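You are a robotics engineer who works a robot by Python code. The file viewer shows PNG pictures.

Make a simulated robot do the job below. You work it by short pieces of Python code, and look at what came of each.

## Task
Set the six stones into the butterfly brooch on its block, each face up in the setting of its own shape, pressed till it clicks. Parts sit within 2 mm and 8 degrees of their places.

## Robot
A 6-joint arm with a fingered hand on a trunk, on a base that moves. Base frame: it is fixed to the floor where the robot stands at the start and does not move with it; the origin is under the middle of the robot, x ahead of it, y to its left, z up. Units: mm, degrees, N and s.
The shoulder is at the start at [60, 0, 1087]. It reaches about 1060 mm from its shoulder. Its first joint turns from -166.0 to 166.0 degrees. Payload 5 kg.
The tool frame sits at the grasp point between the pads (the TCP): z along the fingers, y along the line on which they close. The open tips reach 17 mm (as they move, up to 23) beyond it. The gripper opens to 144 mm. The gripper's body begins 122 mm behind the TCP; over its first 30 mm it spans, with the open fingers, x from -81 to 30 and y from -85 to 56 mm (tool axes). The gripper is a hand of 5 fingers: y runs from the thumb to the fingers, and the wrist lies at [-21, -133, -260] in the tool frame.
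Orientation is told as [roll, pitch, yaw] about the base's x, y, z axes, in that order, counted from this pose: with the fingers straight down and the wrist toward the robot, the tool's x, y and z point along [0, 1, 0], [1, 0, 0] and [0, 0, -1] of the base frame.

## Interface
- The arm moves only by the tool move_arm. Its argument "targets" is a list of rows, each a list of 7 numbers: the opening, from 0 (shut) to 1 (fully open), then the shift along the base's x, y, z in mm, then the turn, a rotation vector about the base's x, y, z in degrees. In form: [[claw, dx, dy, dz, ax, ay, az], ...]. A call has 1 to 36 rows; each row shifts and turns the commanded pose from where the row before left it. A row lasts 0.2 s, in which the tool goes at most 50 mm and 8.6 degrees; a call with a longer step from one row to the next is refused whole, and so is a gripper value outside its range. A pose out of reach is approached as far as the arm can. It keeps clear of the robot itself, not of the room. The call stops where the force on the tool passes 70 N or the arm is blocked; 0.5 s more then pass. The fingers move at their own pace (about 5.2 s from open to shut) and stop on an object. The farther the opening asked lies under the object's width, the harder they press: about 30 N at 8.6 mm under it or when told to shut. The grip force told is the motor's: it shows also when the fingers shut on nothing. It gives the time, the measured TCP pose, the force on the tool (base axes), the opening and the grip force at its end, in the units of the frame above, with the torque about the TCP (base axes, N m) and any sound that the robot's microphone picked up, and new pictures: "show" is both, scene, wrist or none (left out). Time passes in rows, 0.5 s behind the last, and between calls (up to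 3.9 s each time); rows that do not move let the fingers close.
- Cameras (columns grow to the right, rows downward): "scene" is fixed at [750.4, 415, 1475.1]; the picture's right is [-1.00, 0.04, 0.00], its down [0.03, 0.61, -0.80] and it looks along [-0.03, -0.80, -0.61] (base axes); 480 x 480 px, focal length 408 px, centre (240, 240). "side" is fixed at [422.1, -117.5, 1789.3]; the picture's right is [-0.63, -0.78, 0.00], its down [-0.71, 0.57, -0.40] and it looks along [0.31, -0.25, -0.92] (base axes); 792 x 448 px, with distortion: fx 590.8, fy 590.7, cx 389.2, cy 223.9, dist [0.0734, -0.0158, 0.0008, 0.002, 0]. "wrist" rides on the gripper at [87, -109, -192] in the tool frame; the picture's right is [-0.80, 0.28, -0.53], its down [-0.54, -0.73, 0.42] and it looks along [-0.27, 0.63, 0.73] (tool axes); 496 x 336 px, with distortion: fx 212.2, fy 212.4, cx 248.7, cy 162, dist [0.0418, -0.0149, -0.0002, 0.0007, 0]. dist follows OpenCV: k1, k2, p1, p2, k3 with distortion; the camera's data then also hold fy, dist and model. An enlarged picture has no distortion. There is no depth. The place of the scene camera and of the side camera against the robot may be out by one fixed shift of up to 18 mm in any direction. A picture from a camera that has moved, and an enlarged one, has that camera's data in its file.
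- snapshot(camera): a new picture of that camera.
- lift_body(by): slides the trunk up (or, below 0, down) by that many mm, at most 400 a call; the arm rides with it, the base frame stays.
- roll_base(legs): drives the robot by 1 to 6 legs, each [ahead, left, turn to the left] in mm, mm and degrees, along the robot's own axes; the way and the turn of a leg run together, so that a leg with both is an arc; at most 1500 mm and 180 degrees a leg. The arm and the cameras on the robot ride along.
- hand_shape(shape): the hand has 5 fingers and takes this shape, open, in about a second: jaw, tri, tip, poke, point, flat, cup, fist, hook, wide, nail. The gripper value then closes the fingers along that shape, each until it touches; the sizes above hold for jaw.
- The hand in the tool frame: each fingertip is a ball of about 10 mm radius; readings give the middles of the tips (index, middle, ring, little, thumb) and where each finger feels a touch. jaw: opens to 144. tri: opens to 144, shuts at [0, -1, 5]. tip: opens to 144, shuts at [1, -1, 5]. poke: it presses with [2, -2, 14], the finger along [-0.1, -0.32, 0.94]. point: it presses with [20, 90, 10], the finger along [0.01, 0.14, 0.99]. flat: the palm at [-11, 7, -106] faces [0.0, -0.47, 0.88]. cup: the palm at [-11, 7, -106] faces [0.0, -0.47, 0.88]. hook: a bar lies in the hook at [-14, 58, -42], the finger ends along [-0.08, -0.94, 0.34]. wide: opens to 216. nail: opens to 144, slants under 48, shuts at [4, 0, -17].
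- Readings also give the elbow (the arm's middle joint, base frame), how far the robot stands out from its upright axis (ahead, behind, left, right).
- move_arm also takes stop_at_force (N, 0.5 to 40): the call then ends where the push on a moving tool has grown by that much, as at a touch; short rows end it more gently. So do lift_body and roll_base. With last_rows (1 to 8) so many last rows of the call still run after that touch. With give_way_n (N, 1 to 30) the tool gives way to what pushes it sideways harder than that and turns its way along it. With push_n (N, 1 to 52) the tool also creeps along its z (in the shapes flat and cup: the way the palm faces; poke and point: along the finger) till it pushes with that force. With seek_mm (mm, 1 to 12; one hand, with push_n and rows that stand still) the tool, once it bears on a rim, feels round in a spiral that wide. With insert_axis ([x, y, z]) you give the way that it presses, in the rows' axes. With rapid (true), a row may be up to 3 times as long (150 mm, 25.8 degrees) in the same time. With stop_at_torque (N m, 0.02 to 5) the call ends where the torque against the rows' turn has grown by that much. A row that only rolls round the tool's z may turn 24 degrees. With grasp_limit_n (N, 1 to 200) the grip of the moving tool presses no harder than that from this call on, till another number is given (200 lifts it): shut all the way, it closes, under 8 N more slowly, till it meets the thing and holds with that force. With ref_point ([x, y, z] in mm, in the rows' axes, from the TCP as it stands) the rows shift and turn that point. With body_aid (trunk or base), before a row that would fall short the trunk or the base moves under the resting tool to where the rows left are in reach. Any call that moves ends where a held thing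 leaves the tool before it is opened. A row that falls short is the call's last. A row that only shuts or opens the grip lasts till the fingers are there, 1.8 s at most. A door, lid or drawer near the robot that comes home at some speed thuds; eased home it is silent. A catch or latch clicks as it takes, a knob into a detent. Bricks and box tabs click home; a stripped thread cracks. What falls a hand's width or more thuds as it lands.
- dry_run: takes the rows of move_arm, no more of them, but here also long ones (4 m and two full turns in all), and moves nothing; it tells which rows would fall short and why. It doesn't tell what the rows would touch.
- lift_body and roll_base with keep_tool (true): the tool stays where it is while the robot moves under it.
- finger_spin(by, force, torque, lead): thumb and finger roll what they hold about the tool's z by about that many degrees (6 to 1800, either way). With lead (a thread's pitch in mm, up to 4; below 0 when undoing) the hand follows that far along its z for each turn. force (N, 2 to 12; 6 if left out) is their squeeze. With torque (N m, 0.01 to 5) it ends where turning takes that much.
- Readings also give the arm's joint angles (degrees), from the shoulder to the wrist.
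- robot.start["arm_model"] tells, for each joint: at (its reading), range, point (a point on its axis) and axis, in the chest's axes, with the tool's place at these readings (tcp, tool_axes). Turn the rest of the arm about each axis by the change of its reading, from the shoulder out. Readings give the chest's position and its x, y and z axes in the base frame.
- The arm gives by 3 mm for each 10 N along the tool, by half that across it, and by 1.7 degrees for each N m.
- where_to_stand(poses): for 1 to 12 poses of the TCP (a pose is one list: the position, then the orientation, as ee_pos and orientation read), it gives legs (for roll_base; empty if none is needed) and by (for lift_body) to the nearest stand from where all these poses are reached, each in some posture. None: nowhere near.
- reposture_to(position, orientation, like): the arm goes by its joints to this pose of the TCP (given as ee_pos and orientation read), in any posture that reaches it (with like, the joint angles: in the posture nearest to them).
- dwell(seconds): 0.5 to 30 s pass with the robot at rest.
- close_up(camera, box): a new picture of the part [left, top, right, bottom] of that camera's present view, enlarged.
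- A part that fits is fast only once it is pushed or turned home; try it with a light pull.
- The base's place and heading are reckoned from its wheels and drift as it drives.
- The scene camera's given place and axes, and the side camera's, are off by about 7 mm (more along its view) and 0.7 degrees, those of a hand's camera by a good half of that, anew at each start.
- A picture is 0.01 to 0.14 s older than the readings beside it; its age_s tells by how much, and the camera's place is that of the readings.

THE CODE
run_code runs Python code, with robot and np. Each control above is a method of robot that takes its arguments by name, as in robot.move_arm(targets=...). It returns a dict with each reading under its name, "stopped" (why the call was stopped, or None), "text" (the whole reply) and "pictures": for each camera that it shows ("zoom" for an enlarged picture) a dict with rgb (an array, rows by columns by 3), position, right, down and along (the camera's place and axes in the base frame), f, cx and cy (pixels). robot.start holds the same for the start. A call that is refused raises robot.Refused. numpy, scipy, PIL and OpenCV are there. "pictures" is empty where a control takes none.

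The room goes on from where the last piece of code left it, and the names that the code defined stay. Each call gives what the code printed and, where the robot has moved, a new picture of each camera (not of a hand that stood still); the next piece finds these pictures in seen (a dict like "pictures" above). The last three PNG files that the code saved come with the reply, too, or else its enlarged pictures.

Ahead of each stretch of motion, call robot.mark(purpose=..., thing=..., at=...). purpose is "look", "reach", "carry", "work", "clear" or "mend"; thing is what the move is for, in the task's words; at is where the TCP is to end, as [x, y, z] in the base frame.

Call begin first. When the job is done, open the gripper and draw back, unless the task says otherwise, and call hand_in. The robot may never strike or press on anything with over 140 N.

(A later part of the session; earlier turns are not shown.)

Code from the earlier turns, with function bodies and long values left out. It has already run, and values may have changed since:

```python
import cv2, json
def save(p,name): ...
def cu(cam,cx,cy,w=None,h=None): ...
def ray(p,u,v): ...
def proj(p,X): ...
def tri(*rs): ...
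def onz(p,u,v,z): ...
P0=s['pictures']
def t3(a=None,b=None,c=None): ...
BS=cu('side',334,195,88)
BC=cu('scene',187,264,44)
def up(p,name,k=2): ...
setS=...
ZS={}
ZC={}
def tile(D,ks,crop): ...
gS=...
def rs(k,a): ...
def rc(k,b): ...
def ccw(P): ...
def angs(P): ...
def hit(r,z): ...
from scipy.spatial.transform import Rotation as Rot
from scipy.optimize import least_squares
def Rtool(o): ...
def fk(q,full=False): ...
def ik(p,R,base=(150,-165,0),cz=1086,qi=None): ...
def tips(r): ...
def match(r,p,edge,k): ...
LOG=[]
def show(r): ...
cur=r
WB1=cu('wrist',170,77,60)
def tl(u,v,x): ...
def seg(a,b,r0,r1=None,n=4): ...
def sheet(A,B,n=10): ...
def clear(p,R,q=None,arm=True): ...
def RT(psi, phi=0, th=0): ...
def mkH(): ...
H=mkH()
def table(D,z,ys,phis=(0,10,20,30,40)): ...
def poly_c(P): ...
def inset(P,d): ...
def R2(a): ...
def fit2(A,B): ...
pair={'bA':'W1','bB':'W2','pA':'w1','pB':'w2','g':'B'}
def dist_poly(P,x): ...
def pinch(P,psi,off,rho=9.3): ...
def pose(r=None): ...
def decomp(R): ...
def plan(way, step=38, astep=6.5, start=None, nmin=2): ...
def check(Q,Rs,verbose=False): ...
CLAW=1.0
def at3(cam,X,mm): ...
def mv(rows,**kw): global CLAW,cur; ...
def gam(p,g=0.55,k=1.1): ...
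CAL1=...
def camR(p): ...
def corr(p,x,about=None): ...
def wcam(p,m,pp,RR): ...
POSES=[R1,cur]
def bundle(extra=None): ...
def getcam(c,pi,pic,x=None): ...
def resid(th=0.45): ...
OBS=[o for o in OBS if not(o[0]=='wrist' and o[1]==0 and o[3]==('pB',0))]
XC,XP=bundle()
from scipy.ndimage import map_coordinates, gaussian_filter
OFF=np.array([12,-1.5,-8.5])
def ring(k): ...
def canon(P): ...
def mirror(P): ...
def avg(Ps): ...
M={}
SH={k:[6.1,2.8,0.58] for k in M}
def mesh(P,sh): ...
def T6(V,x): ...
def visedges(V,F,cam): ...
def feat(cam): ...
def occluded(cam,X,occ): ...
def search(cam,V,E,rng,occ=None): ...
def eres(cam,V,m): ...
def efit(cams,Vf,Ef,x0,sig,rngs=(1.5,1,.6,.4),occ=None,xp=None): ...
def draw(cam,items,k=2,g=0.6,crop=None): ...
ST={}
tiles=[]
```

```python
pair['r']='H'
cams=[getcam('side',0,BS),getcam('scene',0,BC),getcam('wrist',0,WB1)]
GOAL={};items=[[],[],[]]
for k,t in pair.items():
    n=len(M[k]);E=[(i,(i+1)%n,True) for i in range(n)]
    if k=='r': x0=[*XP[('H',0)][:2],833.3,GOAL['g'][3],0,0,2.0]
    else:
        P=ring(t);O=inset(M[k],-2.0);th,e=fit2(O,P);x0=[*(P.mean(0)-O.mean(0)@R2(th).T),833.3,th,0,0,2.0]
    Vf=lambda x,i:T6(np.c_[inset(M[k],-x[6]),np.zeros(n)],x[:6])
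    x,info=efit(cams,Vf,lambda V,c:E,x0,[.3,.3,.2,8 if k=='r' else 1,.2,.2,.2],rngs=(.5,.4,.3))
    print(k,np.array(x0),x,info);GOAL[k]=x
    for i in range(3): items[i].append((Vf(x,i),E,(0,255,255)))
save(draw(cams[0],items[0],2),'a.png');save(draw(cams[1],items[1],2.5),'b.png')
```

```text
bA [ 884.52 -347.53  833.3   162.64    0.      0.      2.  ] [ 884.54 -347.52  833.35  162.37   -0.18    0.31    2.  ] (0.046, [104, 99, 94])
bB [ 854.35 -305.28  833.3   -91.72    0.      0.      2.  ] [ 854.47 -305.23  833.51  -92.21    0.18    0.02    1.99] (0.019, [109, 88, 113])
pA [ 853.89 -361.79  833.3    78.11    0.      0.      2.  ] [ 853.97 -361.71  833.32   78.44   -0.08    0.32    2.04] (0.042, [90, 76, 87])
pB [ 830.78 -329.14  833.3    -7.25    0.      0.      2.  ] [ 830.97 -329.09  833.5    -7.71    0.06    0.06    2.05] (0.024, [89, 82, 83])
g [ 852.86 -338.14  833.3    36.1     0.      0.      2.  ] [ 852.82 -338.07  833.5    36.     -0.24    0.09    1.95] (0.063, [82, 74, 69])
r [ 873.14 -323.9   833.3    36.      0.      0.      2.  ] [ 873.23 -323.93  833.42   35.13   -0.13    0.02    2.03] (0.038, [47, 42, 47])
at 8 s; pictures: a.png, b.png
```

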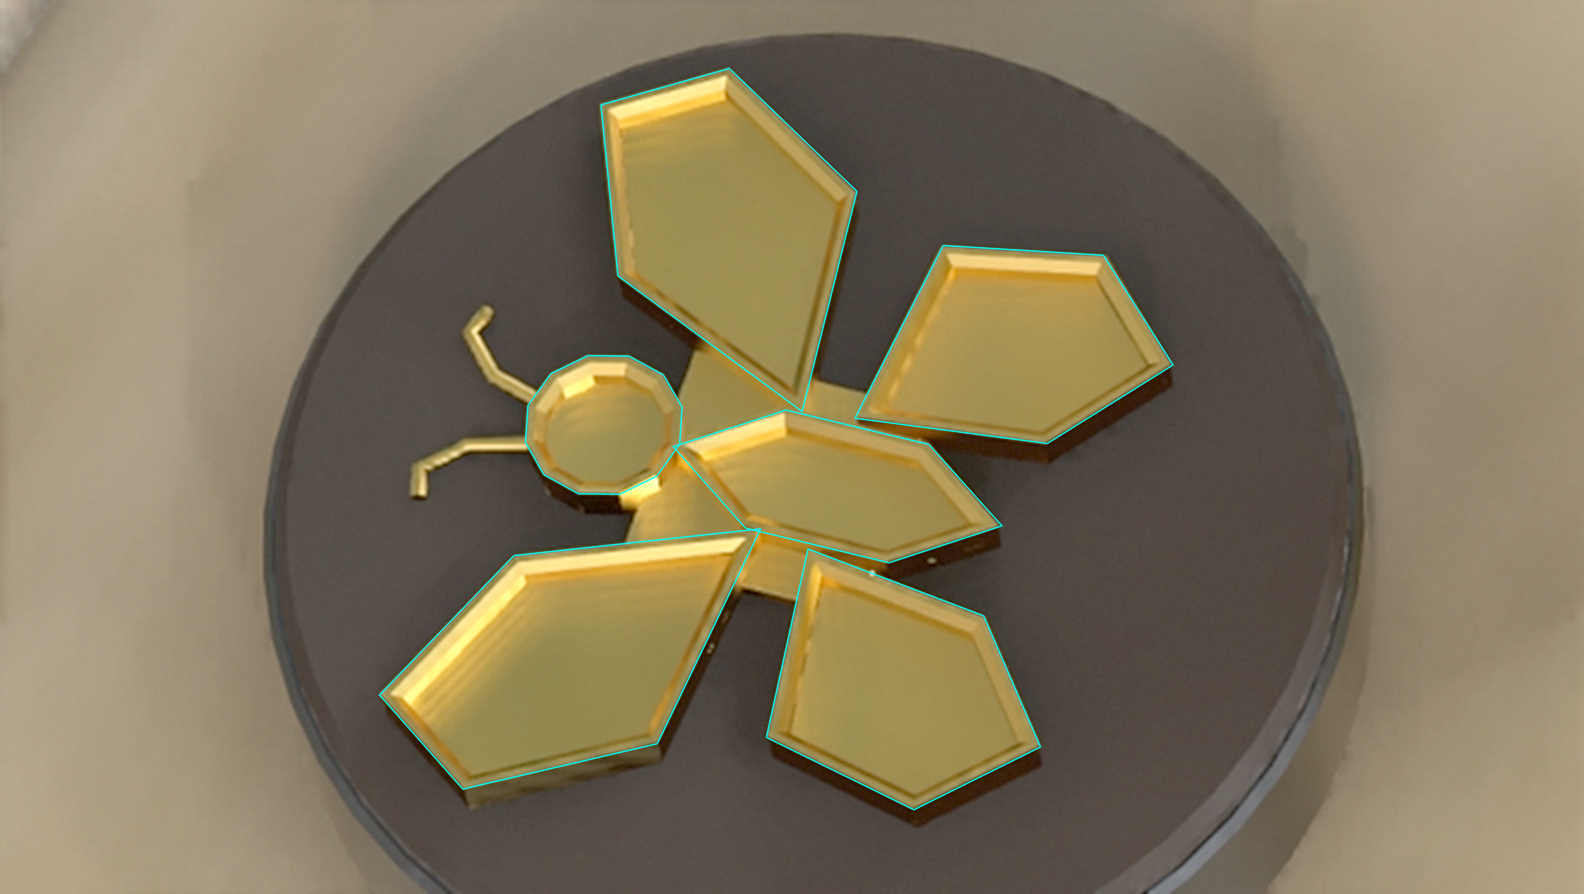

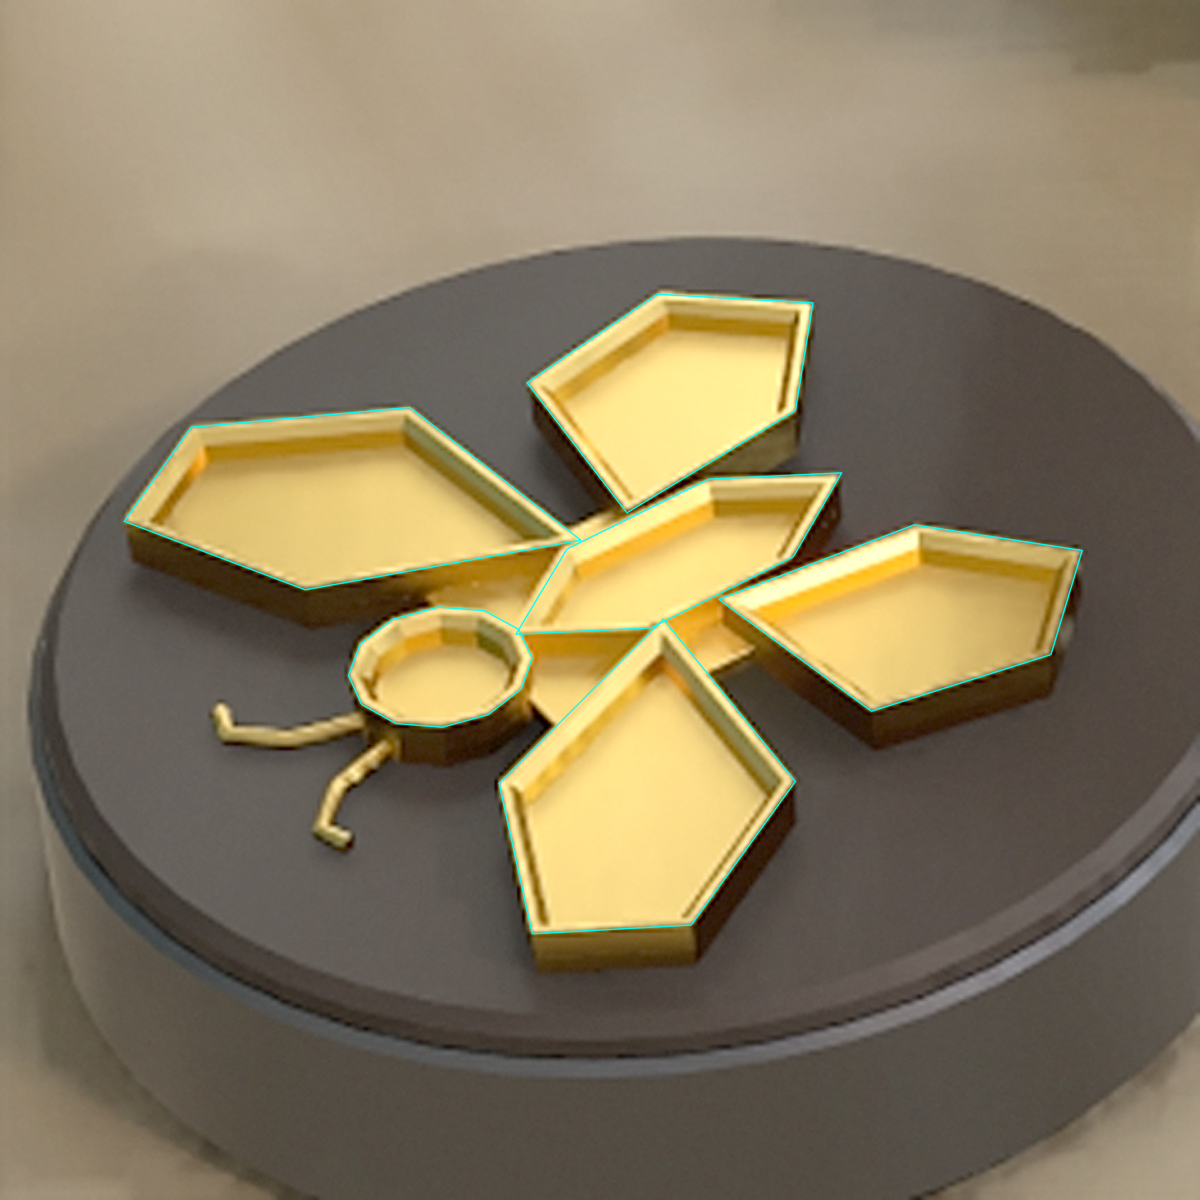

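```python
RIM=833.4;TRAY=805.85
for k in SH: SH[k]=[5.7,2.8,0.6]
for k in GOAL: GOAL[k][2]=RIM;GOAL[k][4:6]=0
def poly_at(k,x): return M[k]@R2(x[3]).T+x[:2]
def surf(k):
    P=M[k];out=[]
    for t in np.linspace(0,1,6):
        Q=P*(1-.4*t)
        for u in np.linspace(0,1,25): out+=list(np.c_[Q*(1-u)+np.roll(Q,-1,0)*u,np.full(len(P),5.7+2.8*t-3.0)])
    return T6(np.array(out),np.r_[GOAL[k][:2],0,GOAL[k][3],0,0])
SF={k:surf(k) for k in M}
def need(k,psi,off,extra=2):
    dev,w,com,out=pinch(poly_at(k,GOAL[k]),psi,off);u=R2(psi)@[1,0];res={}
    for (x,q),r,sg in zip(out,(9.8,11.3),(1,-1)):
        for j in M:
            if j==k: continue
            d=np.linalg.norm(SF[j][:,:2]-(x+sg*u*extra-u*.5),axis=1);m=d<r
            if m.any():
                h=(SF[j][m,2]-(r-np.sqrt(r*r-d[m]**2))).max()
                if h>-1.5: res[j]=round(float(h),1)
    print(k,'place psi',psi,'off',off,'dev %.0f w %.1f com %.1f'%(dev,w,com),res)
need('bA',-16,0);need('g',-54,0);need('g',-54,-2);need('g',-54,-3)
for ps in(-70,-55,-40,-25,-10,5,20,35): need('r',ps,0)
need('pA',-46,-2.5);need('pA',-6,1);need('pB',-64,-3.2);need('pB',-7,0);need('pB',-102,0)
need('bB',-25,-1.5);need('bB',10,-.5);need('bB',-92,0)
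```

```text
bA place psi -16 off 0 dev 5 w 34.5 com 0.7 {'g': 5.4}
g place psi -54 off 0 dev 0 w 9.8 com 0.0 {'pA': 3.1, 'pB': 3.7}
g place psi -54 off -2 dev 0 w 9.8 com 2.0 {'pA': 4.4, 'pB': 4.7}
g place psi -54 off -3 dev 0 w 9.8 com 3.0 {'pA': 4.9, 'pB': 5.1}
r place psi -70 off 0 dev 0 w 11.5 com 0.0 {'bA': 5.0, 'bB': 3.4}
r place psi -55 off 0 dev 0 w 11.9 com 0.0 {'bA': 4.6, 'bB': 5.0}
r place psi -40 off 0 dev 0 w 11.5 com 0.0 {'bA': 2.9, 'bB': 5.3}
r place psi -25 off 0 dev 0 w 11.9 com 0.0 {'bA': -0.1, 'bB': 5.3}
r place psi -10 off 0 dev 0 w 11.5 com 0.0 {'bB': 4.8}
r place psi 5 off 0 dev 0 w 11.9 com 0.0 {'bB': 3.2, 'g': 2.4}
r place psi 20 off 0 dev 0 w 11.5 com 0.0 {'bB': 1.3, 'g': 5.0}
r place psi 35 off 0 dev 0 w 11.9 com 0.0 {'g': 5.5}
pA place psi -46 off -2.5 dev 4 w 17.5 com 2.9 {'g': 2.0}
pA place psi -6 off 1 dev 7 w 20.5 com 0.9 {'bA': 0.6}
pB place psi -64 off -3.2 dev 3 w 17.7 com 3.6 {'g': 1.4}
pB place psi -7 off 0 dev 4 w 25.5 com 0.3 {'bB': -0.6, 'g': 5.4}
pB place psi -102 off 0 dev 5 w 20.2 com 0.7 {'bB': -0.1}
bB place psi -25 off -1.5 dev 10 w 19.6 com 0.9 {'r': 4.3}
bB place psi 10 off -0.5 dev 12 w 20.9 com 0.1 {'pB': -1.1}
bB place psi -92 off 0 dev 4 w 34.6 com 0.3 {'g': 5.3}
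at 8 s; pictures: none, as the robot has not moved
```

```python
G=np.array([0.2,-0.3,4.05]);GH=10.55
def grasp_pose(k,psi,off,phi,dz=0,th=0,x=None):
    x=ST[k] if x is None else x
    dev,w,com,out=pinch(poly_at(k,x),psi,off);c=(out[0][0]+out[1][0])/2
    R=RT(psi,phi,th);return np.array([*c,x[2]+GH+dz])-R@G,w
def wz(X,mm=70):
    pp,RR=pose();c=wcam(P0['wrist'],XC[12:18],pp,RR);u,v=proj(c,X)[0];dist=(np.array(X)-c['position'])@c['along']
    h=mm*c['f']/dist;return wcam(cu('wrist',u,v,h*496/336),XC[12:18],pp,RR)
def fz(cam,X,mm=70):
    c=getcam(cam,0,P0[cam]);u,v=proj(c,X)[0];dist=(np.array(X)-c['position'])@c['along'];h=mm*c['f']/dist
    return getcam(cam,0,cu(cam,u,v,h*(792/448 if cam=='side' else 1)))
def occs(pp=None,RR=None):
    if pp is None: pp,RR=pose()
    ft=np.array(cur['fingertips'])
    S=np.array(seg(ft[0],(8,45,-48),10,12,8)+seg(ft[4],(2,-48,-65),11.5,14,8)+[[*ft[i],11] for i in(1,2,3)]+H[4:8].tolist()+H[12:-6].tolist())
    return np.c_[S[:,:3]@RR.T+pp,S[:,3]]
def stoneVF(k,x):
    V,F=mesh(M[k],SH[k]);return T6(V,x),F
def rimV(k): return T6(np.c_[inset(M[k],-2.0),np.zeros(len(M[k]))],GOAL[k][:6])
def locate(cam,stones=(),rims=(),occ_extra=None,rngs=(2,1.2,.7,.4)):
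    # the true tool pose from fixed things in a wrist picture
    pp,RR=pose();Vs=[];E=[];n0=0
    for k in stones:
        V,F=stoneVF(k,ST[k]);E+=[(a+n0,b+n0,s_) for a,b,s_ in visedges(V,F,cam)];Vs.append(V);n0+=len(V)
    for k in rims:
        V=rimV(k);n=len(V);E+=[(n0+i,n0+(i+1)%n,True) for i in range(n)];Vs.append(V);n0+=n
    V0=np.vstack(Vs)
    Vf=lambda x,i:(V0-pp-x[:3])@Rot.from_rotvec(np.radians(x[3:])).as_matrix()+pp
    oc=occs() if occ_extra is None else np.vstack([occs(),occ_extra])
    x,info=efit([cam],Vf,lambda V,c:E,np.zeros(6),[.5,.5,.5,.1,.1,.1],rngs=rngs,occ=oc)
    print('tool correction',x,info)
    return pp+x[:3],Rot.from_rotvec(np.radians(x[3:])).as_matrix()@RR,(Vf(x,0),E,(0,255,255))
def go(way,still=0,step=38,astep=6.5,start=None,nmin=2,chk=True,**kw):
    rows,Q,Rs=plan(way,step,astep,start,nmin)
    if chk: check(Q,Rs)
    rows+=[[rows[-1][0],0,0,0,0,0,0]]*still
    return mv(rows,**kw)
gp,w=grasp_pose('bA',-38,0,20,6);print(gp,w)
print(clear(gp-[0,0,6]-OFF,RT(-38,20))[0])
go([[*gp,-38,20,0,0.29]],step=20)
cw=wz([*ST['bA'][:2],TRAY+5],110);cs=fz('side',ST['bA'][:3],90)
tp_,tR,it=locate(cw,['bA','g','pB'])
print('true',tp_,decomp(tR),'want',gp)
save(draw(cw,[it],3),'a.png');up(gam(cs),'b.png',1.5)
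```

```text
[ 996.89 -158.79  826.28] 34.52882887634693
{'y': np.float64(250.1909454861081), 't': np.float64(76.4877214497198), 'w': np.float64(15.20979710254312), 'b': np.float64(69.74074926056365), 'e': np.float64(2.632805976465506e-13)}
{'y': 214.2, 't': 75.9, 'w': 15.2, 'b': 72.6, 'e': 0.0} 5 rows
{'stopped': None, 'clock': 9.4, 'ee_pos': [996.1, -157.8, 824.9], 'orientation': [-20.1, -0.4, -38.1], 'wrist_force': [0.5, 0.0, 0.4], 'moment': [-0.01, -0.01, 0.05], 'gripper_width': 40.7, 'gripper_force': 0.0}
{'fingertips': [[-0.1, 31.3, 6.3], [-12.4, -4.4, -67.1], [-35.1, -10.0, -77.7], [-51.8, -12.3, -88.9], [-0.3, -32.3, 3.8]], 'joint angles': [-11.4, 63.9, 0.0, 50.0, -66.6, 72.6, 43.9], 'elbow': [546.6, -99.9, 1208.4], "joints allow a turn about the tool's z of": [20.0, -80.0], 'robot x, y, heading': [161.9, -166.0, -0.2], 'chest position': [161.5, -164.8, 1086.9]}
tool correction [ 0.37 -0.98  0.58 -0.08 -0.01 -0.04] (0.049, [228])
true [ 996.47 -158.78  825.48] [-38.14  20.16   0.45] want [ 996.89 -158.79  826.28]
at 9 s; pictures: scene, wrist, side, a.png, b.png
```

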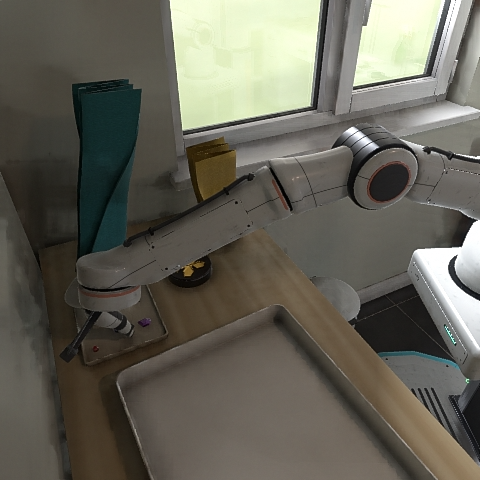

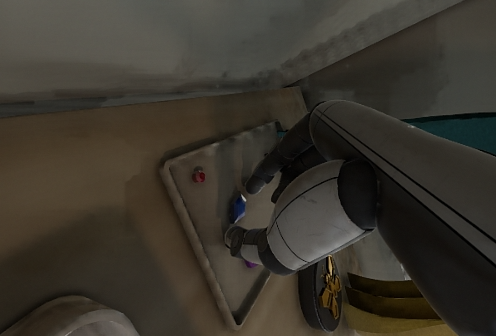

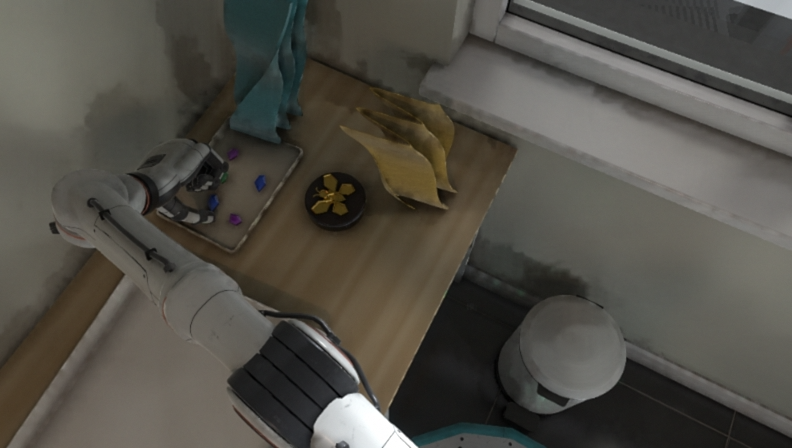

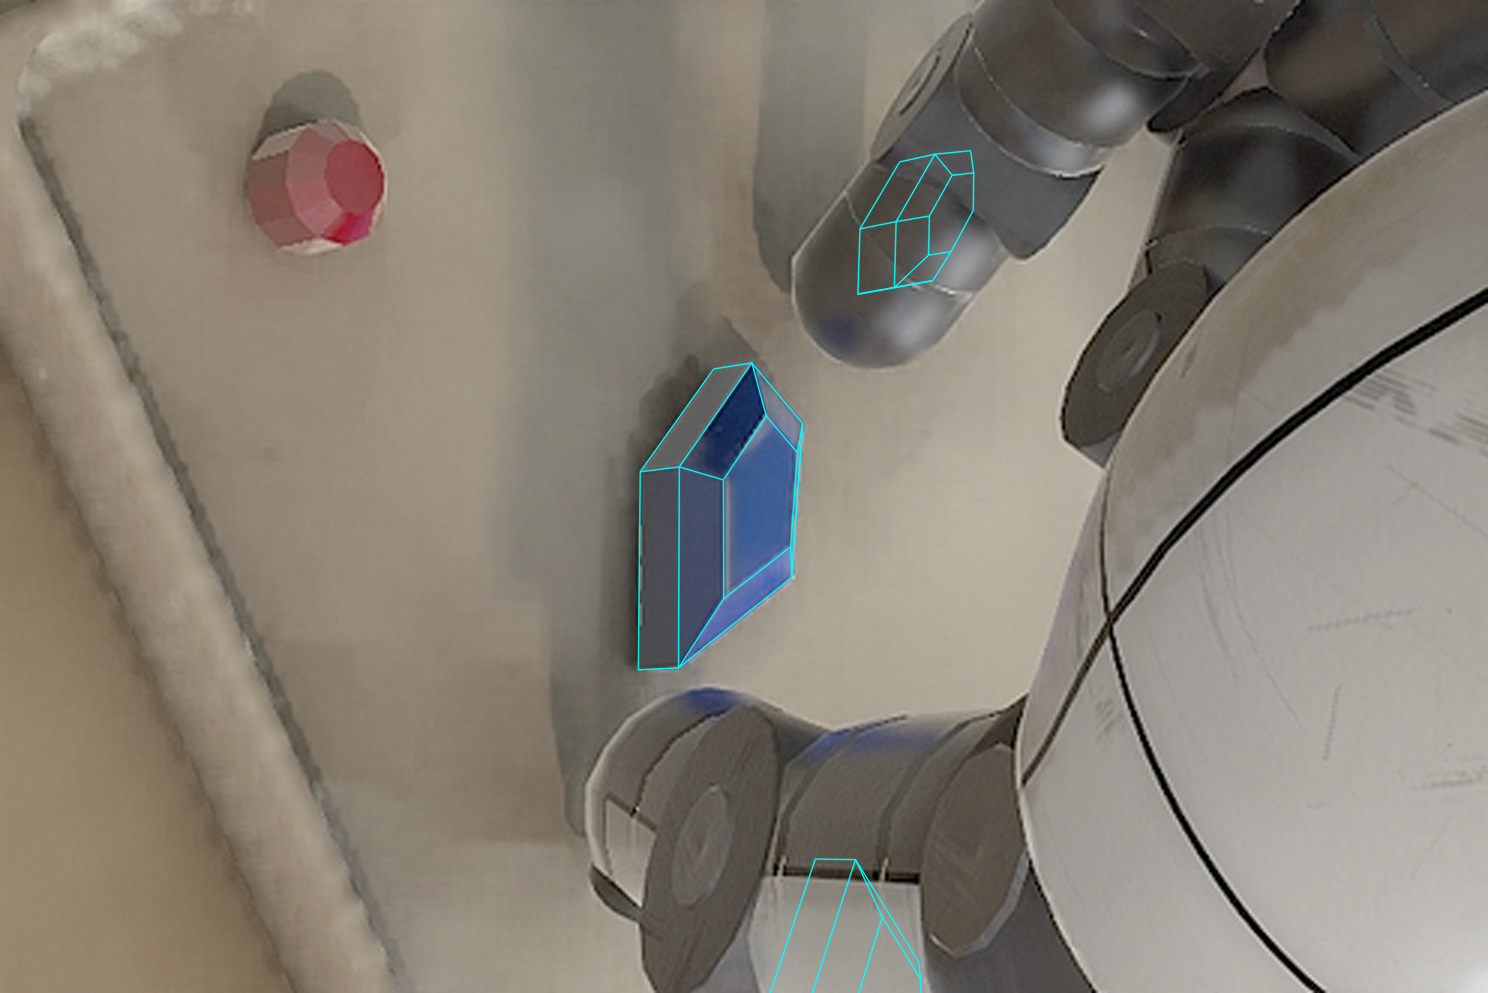

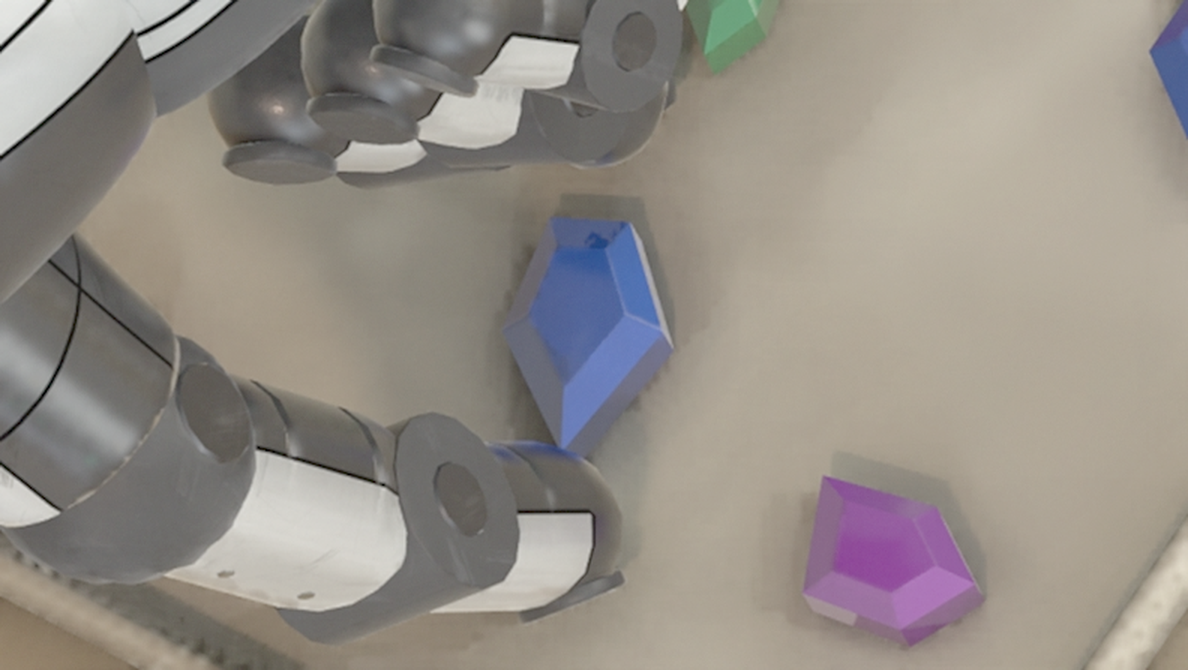

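```python
RAD=(9.6,11.2)
def ballitem(cam,C,r):
    d=C-cam['position'];d/=np.linalg.norm(d);a=np.cross(d,[0,0,1.]);a/=np.linalg.norm(a);b=np.cross(d,a);t=np.arange(36)*np.pi/18
    return (C+r*(np.outer(np.cos(t),a)+np.outer(np.sin(t),b)),[(i,(i+1)%36) for i in range(36)],(255,0,255))
def balls(pp,RR): return np.array(cur['fingertips'])[[0,4]]@RR.T+pp
B_=balls(tp_,tR);print(B_,B_[:,2]-RAD-TRAY)
cc=fz('scene',ST['bA'][:3],90)
for c,n,k in((cw,'a.png',3),(cs,'b.png',1.5),(cc,'c.png',2)):
    save(draw(c,[ballitem(c,B_[i],RAD[i]) for i in(0,1)],k),n)
```

```text
[[1019.73 -179.92  819.85]
 [ 970.11 -140.1   821.77]] [4.4  4.72]
at 9 s; pictures: a.png, b.png, c.png
```

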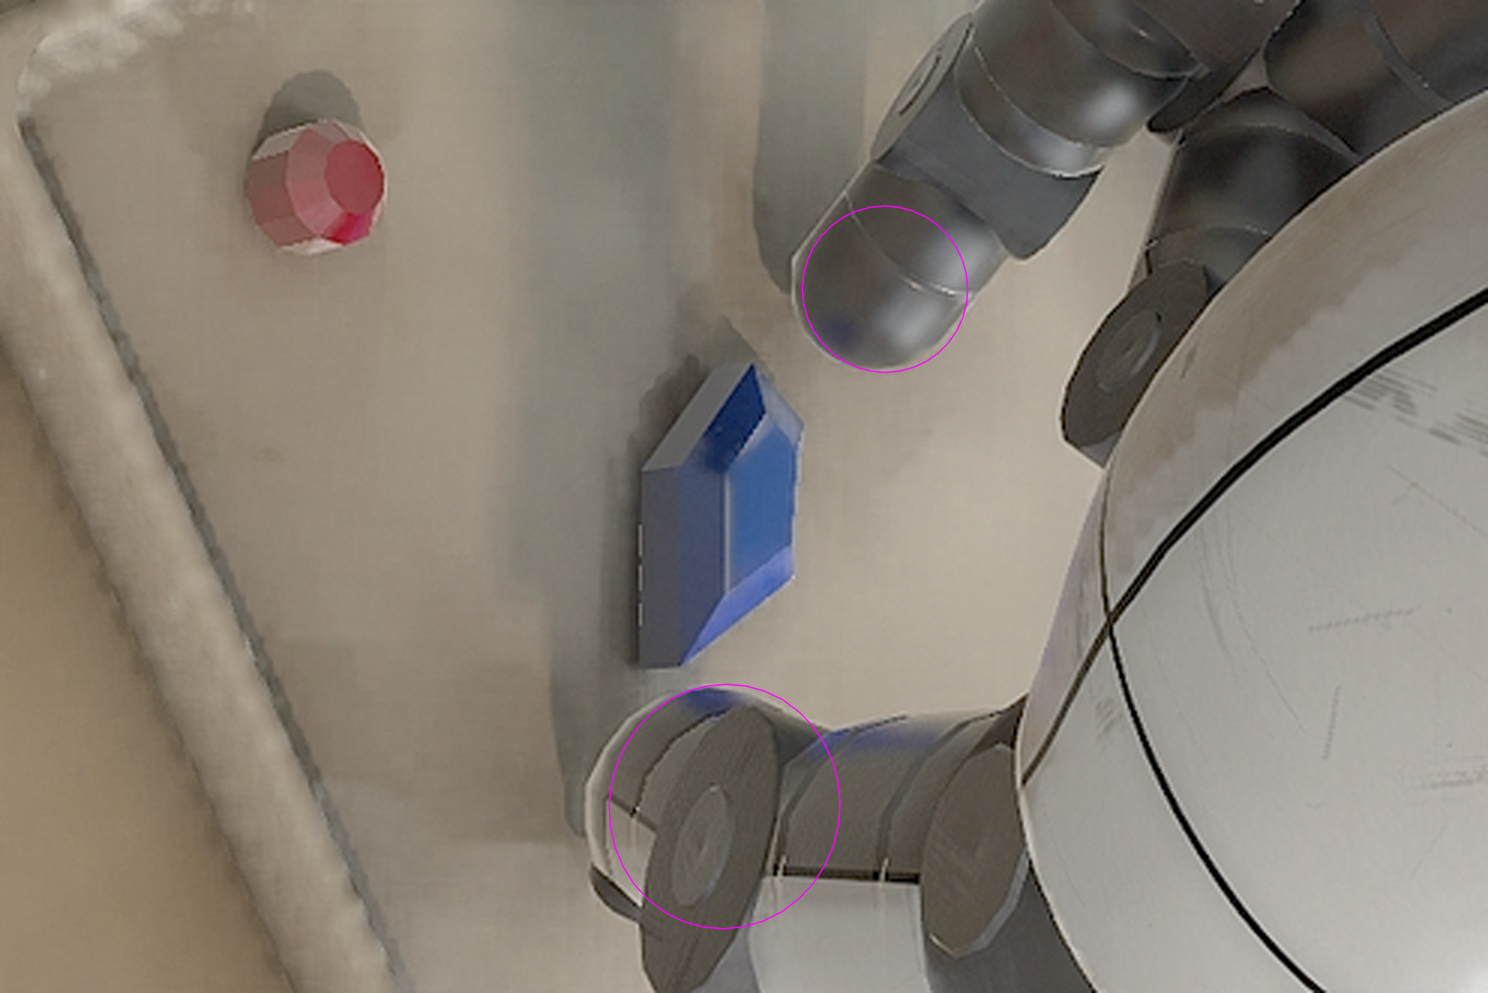

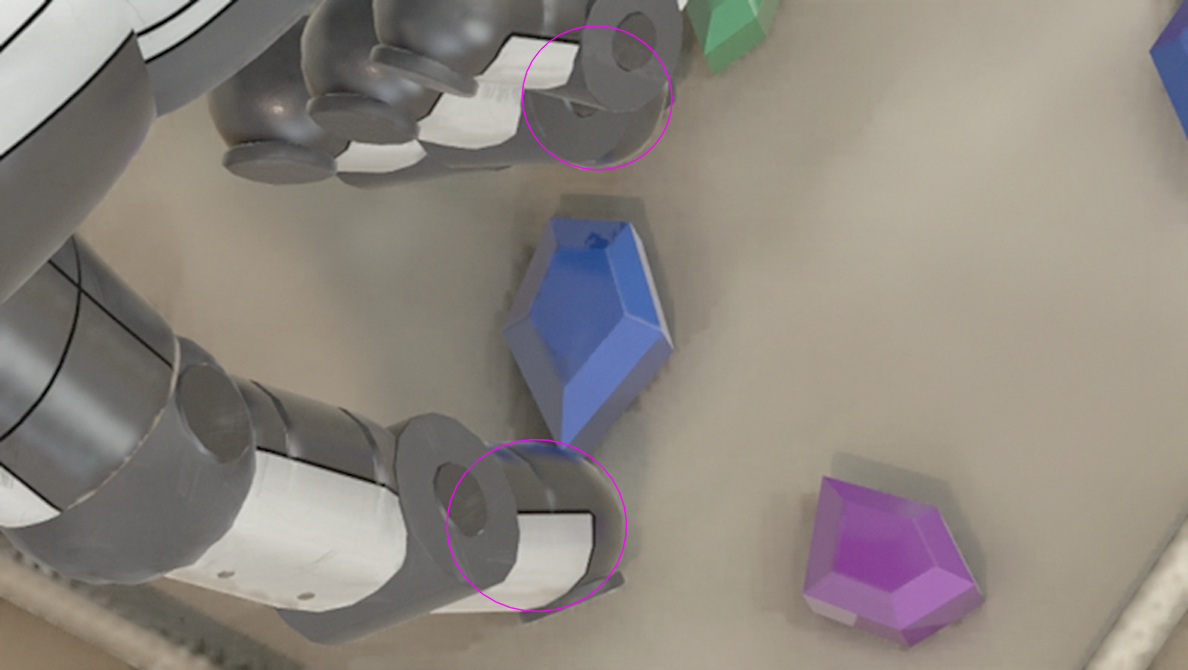

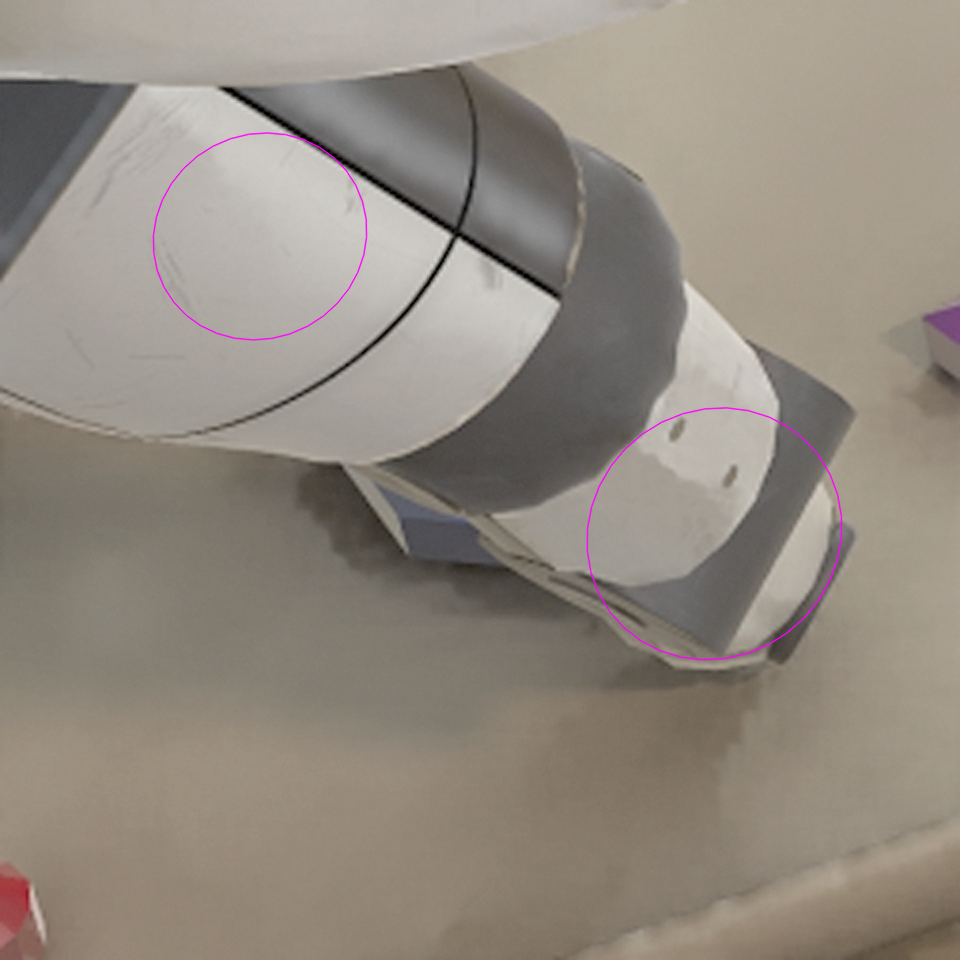

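```python
def fitball(C0,r,obs):
    rs_=[ray(c,(u+.5)/k-.5,(v+.5)/k-.5) for c,k,L in obs for u,v in L]
    f=lambda x:np.r_[[(np.linalg.norm(np.cross(x[:3]-o,d))-x[3])/.15 for o,d in rs_],(x[:3]-C0)/2,(x[3]-r)/.3]
    s_=least_squares(f,np.r_[C0,r]);return s_.x,s_.fun[:-4].std()*.15
bi=fitball(B_[0],9.6,[(cw,3,[(791,280),(800,322),(830,355),(875,369),(915,358),(945,335)]),(cs,1.5,[(600,165),(645,148),(665,110)])])
bt_=fitball(B_[1],11.2,[(cw,3,[(586,800),(598,762),(640,712),(705,686),(745,692),(588,850)]),(cs,1.5,[(520,441),(580,452),(612,490),(622,530)]),(cc,2,[(675,668),(720,671),(765,660),(835,495)])])
print(bi,bt_)
for b in(bi,bt_): print(tR.T@(b[0][:3]-tp_), 'height',b[0][2]-b[0][3]-TRAY,'stone frame',R2(38)@(b[0][:2]-ST['bA'][:2]))
print((poly_at('bA',ST['bA'])-ST['bA'][:2])@R2(38).T)
p=seen['wrist'];pp,RR=pose();print(RR.T@(p['position']-pp),tR.T@(p['position']-tp_))
```

```text
(array([1020.8 , -179.22,  819.53,    9.99]), np.float64(0.2733868243613673)) (array([ 970.1 , -139.17,  820.84,   11.48]), np.float64(0.44403696103811147))
[ 1.15 31.71  6.18] height 3.695594587213577 stone frame [29.04 -0.32]
[  0.7  -32.89   4.41] height 3.5077473880866137 stone frame [-35.57   0.02]
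[[-19.94   0.5 ]
 [ -2.3  -11.23]
 [ 14.05  -5.14]
 [ 15.03   5.53]
 [ -1.76  10.2 ]]
[  87.41 -108.04 -191.89] [  87.83 -108.9  -191.68]
at 9 s; pictures: none, as the robot has not moved
```

```python
RAD=(9.9,11.4)
rows=[[CLAW,0.15,0.2,-1.2,0,0,0]]*2+[[CLAW,0,0,-0.5,0,0,0]]*4+[[CLAW,0,0,0,0,0,0]]*2
r=mv(rows,stop_at_force=2.0);print(r['text'])
```

```text
{'stopped': "stopped in row 5: the force on the tool changed by as much as was asked; the commanded pose now lies on the row's line, as far along as the tool got", 'clock': 10.9, 'ee_pos': [999.0, -158.3, 821.6], 'orientation': [-19.9, -0.1, -38.3], 'wrist_force': [-0.3, 0.1, 0.9], 'moment': [0.01, 0.01, -0.02], 'gripper_width': 40.7, 'gripper_force': 0.1}
{'fingertips': [[-0.1, 31.3, 6.3], [-12.4, -4.4, -67.1], [-35.1, -10.0, -77.7], [-51.8, -12.3, -88.9], [-0.6, -33.0, 3.9]], 'touch': [None, None, None, None, [5.9, -36.7, 18.4]], 'joint angles': [-11.4, 64.6, 0.0, 48.8, -66.2, 73.1, 43.4], 'elbow': [546.7, -98.3, 1203.4], "joints allow a turn about the tool's z of": [20.0, -80.0], 'robot x, y, heading': [161.9, -166.0, -0.2], 'chest position': [161.5, -164.8, 1086.9], 'stopped in row 5': "the force on the tool changed by as much as was asked; the commanded pose now lies on the row's line, as far along as the tool got"}
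clock: 10.9
ee_pos: [999.0, -158.3, 821.6]
orientation: [-19.9, -0.1, -38.3]
wrist_force: [-0.3, 0.1, 0.9]
moment: [0.01, 0.01, -0.02]
gripper_width: 40.7
gripper_force: 0.1
shape: tip
fingertips: [[-0.1, 31.3, 6.3], [-12.4, -4.4, -67.1], [-35.1, -10.0, -77.7], [-51.8, -12.3, -88.9], [-0.6, -33.0, 3.9]]
touch: [-, -, -, -, [5.9, -36.7, 18.4]]
joint angles: [-11.4, 64.6, 0.0, 48.8, -66.2, 73.1, 43.4]
elbow: [546.7, -98.3, 1203.4]
joints allow a turn about the tool's z of: [20.0, -80.0]
trunk travel left (down, up): [-496.0, 94.0]
robot x, y, heading: [161.9, -166.0, -0.2]
stands out: [923.0, 319.0, 319.0, 319.0]
chest position: [161.5, -164.8, 1086.9]
chest axes: [[1.0, -0.0011, -0.0019], [0.0011, 1.0, -0.0008], [0.0019, 0.0008, 1.0]]
stopped in row 5: the force on the tool changed by as much as was asked; the commanded pose now lies on the row's line, as far along as the tool got
at 11 s; pictures: scene, wrist, side
```

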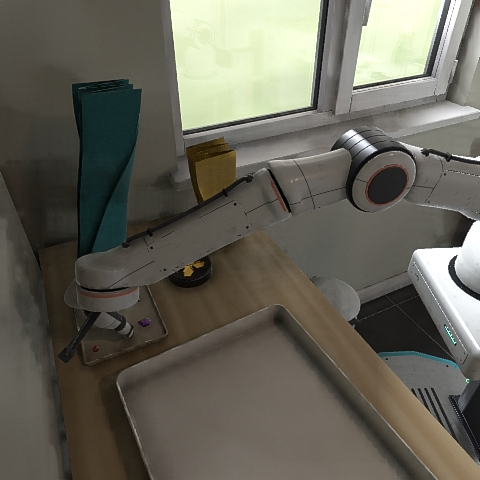

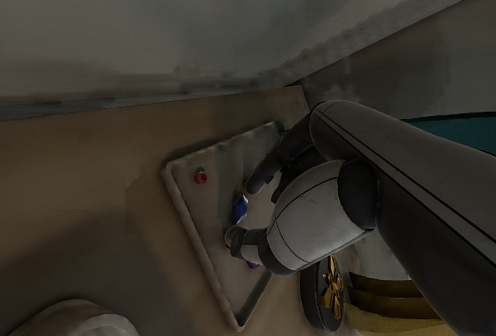

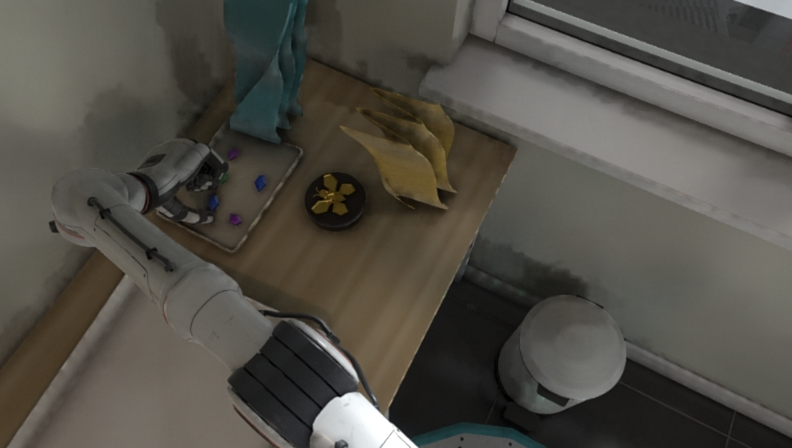

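```python
def ballfit(cams,pp,RR,bias=np.array([1.0,0,0.2])):
    ft=np.array(cur['fingertips']);out=[];items=[[] for c in cams]
    for fi,r,to in((0,RAD[0],(8,42,-48)),(4,RAD[1],(2,-45,-65))):
        C0=pp+RR@(ft[fi]+bias);ax=RR@(np.array(to)-ft[fi]);ax/=np.linalg.norm(ax)
        oc=occs(pp,RR);oc=oc[np.linalg.norm(oc[:,:3]-C0,axis=1)>20]
        N=20;t=np.arange(N)*2*np.pi/N
        def Vf(x,i):
            d=x[:3]-cams[i]['position'];d/=np.linalg.norm(d);a=np.cross(d,[0,0,1.]);a/=np.linalg.norm(a);b=np.cross(d,a)
            return x[:3]+x[3]*1.008*(np.outer(np.cos(t),a)+np.outer(np.sin(t),b))
        def Ef(V,c):
            C=V.mean(0);return [(i,(i+1)%N,True) for i in range(N) if ((V[i]+V[(i+1)%N])/2-C)@ax<0.6]
        x,info=efit(cams,Vf,Ef,np.r_[C0,r],[.7,.7,.7,.1],rngs=(1.5,1,.7),occ=oc)
        out.append(x[:3])
        for i,c in enumerate(cams): items[i].append((Vf(x,i),Ef(Vf(x,i),c),(255,0,255)))
        print('ball',fi,'tool',RR.T@(x[:3]-pp),'read',ft[fi],'r %.2f'%x[3],info)
    return np.array(out),items
def pregrasp(k,psi,others=()):
    global cw,cs,tp_,tR,B_
    cw=wz([*ST[k][:2],TRAY+7],85);cs=fz('side',ST[k][:3],90)
    tp_,tR,it=locate(cw,[k,*others])
    B_,items=ballfit([cw,cs],tp_,tR)
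    print('true',tp_,decomp(tR))
    for b,r in zip(B_,RAD): print('height %.2f'%(b[2]-r-TRAY),'stone frame',R2(-psi)@(b[:2]-ST[k][:2]))
    save(draw(cw,[it]+items[0],2.5),'a.png');save(draw(cs,items[1],1.5),'b.png')
pregrasp('bA',-38,['r'])
```

```text
tool correction [-1.3  -0.4   1.3  -0.12  0.04  0.01] (0.036, [299])
ball 0 tool [ 2.08 32.63  6.3 ] read [-0.1 31.3  6.3] r 9.81 (0.073, [30, 0])
ball 4 tool [  1.94 -32.1    4.99] read [ -0.6 -33.    3.9] r 11.28 (0.079, [27, 35])
true [ 997.7 -158.7  822.9] [-38.29  20.01   0.14]
height 0.61 stone frame [30.84  1.26]
height 0.22 stone frame [-33.89   1.9 ]
at 11 s; pictures: a.png, b.png
```

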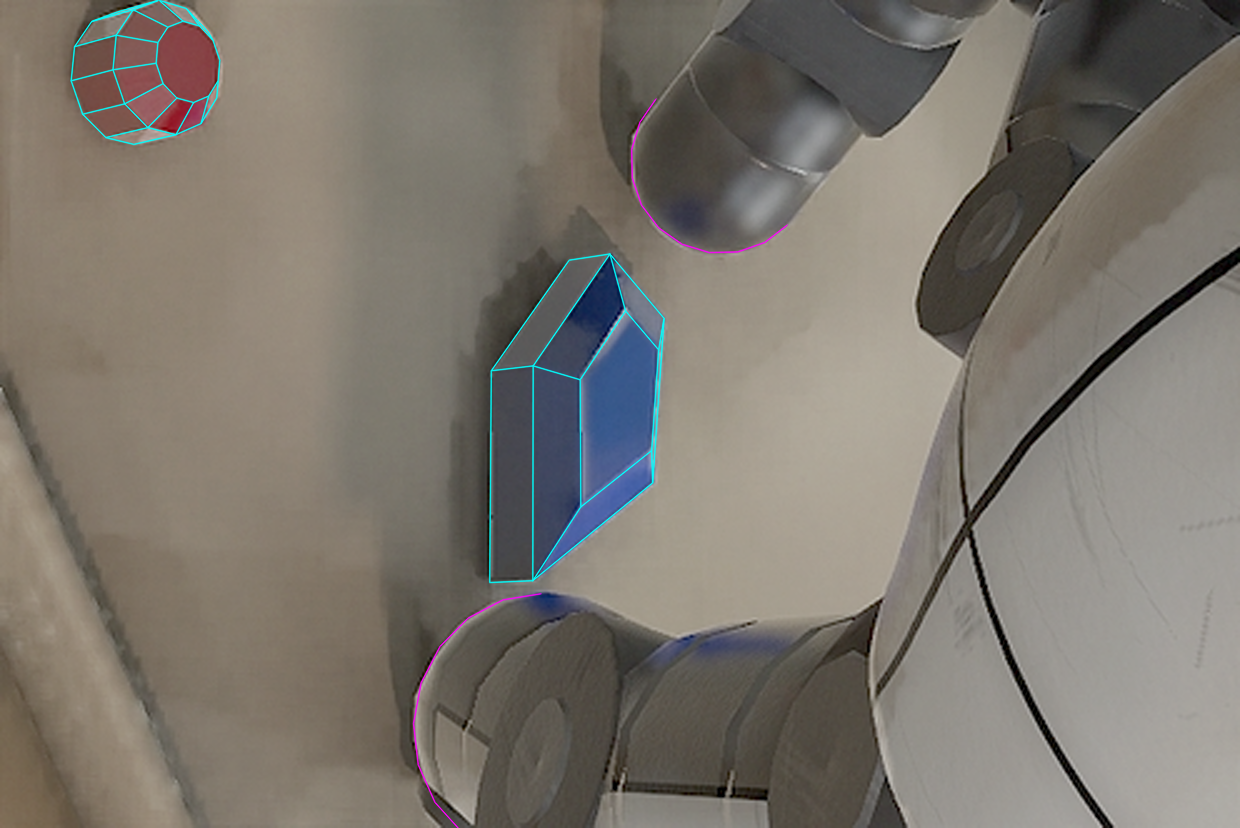

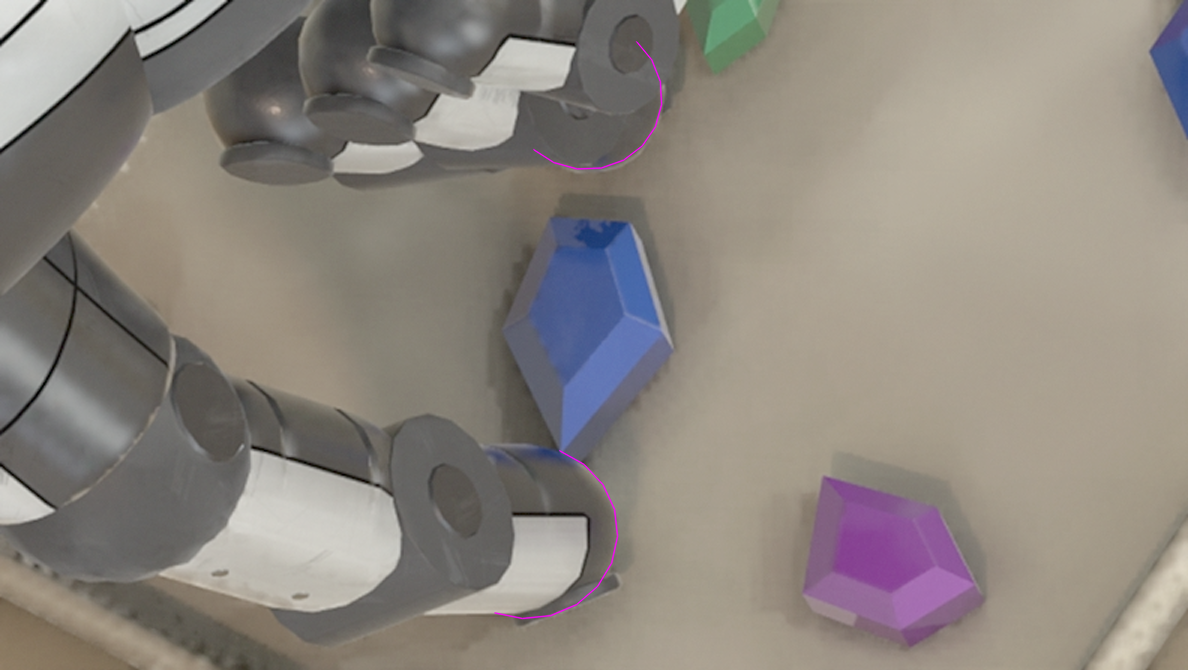

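```python
def fkw(r):
    a,b=fk(np.array(r['joint angles']));C=np.array(r['chest axes']).T;return C@a+r['chest position']
print(fkw(LOG[-2]),fkw(LOG[-1]))
r=mv([[CLAW,-1.7,0,0.2,0,0,0]]);print(fkw(r))
pregrasp('bA',-38,['r'])
```

```text
[ 996.51 -159.06  824.37] [ 998.17 -157.38  822.81]
{'stopped': None, 'clock': 12.1, 'ee_pos': [995.9, -158.3, 823.5], 'orientation': [-19.9, -0.1, -38.3], 'wrist_force': [-1.7, 0.5, 0.3], 'moment': [0.0, -0.03, -0.01], 'gripper_width': 39.9, 'gripper_force': 0.0}
{'fingertips': [[-0.1, 31.3, 6.3], [-12.4, -4.4, -67.1], [-35.1, -10.0, -77.7], [-51.8, -12.3, -88.9], [-0.5, -31.8, 5.0]], 'joint angles': [-11.4, 63.7, 0.0, 50.4, -66.4, 72.5, 44.2], 'elbow': [545.0, -100.2, 1206.0], "joints allow a turn about the tool's z of": [20.0, -80.0], 'robot x, y, heading': [161.9, -166.0, -0.2], 'chest position': [161.5, -164.8, 1086.9]}
[ 995.05 -158.48  823.61]
tool correction [-1.29 -0.69  0.63 -0.08 -0.01  0.01] (0.031, [291])
ball 0 tool [ 1.8  32.75  6.07] read [-0.1 31.3  6.3] r 9.82 (0.077, [30, 0])
ball 4 tool [  1.74 -31.94   5.22] read [ -0.5 -31.8   5. ] r 11.28 (0.082, [25, 35])
true [ 994.61 -158.99  824.13] [-38.29  19.96   0.16]
height 2.15 stone frame [28.7  -1.05]
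height 1.30 stone frame [-35.98  -0.49]
at 12 s; pictures: scene, wrist, side, a.png, b.png
```

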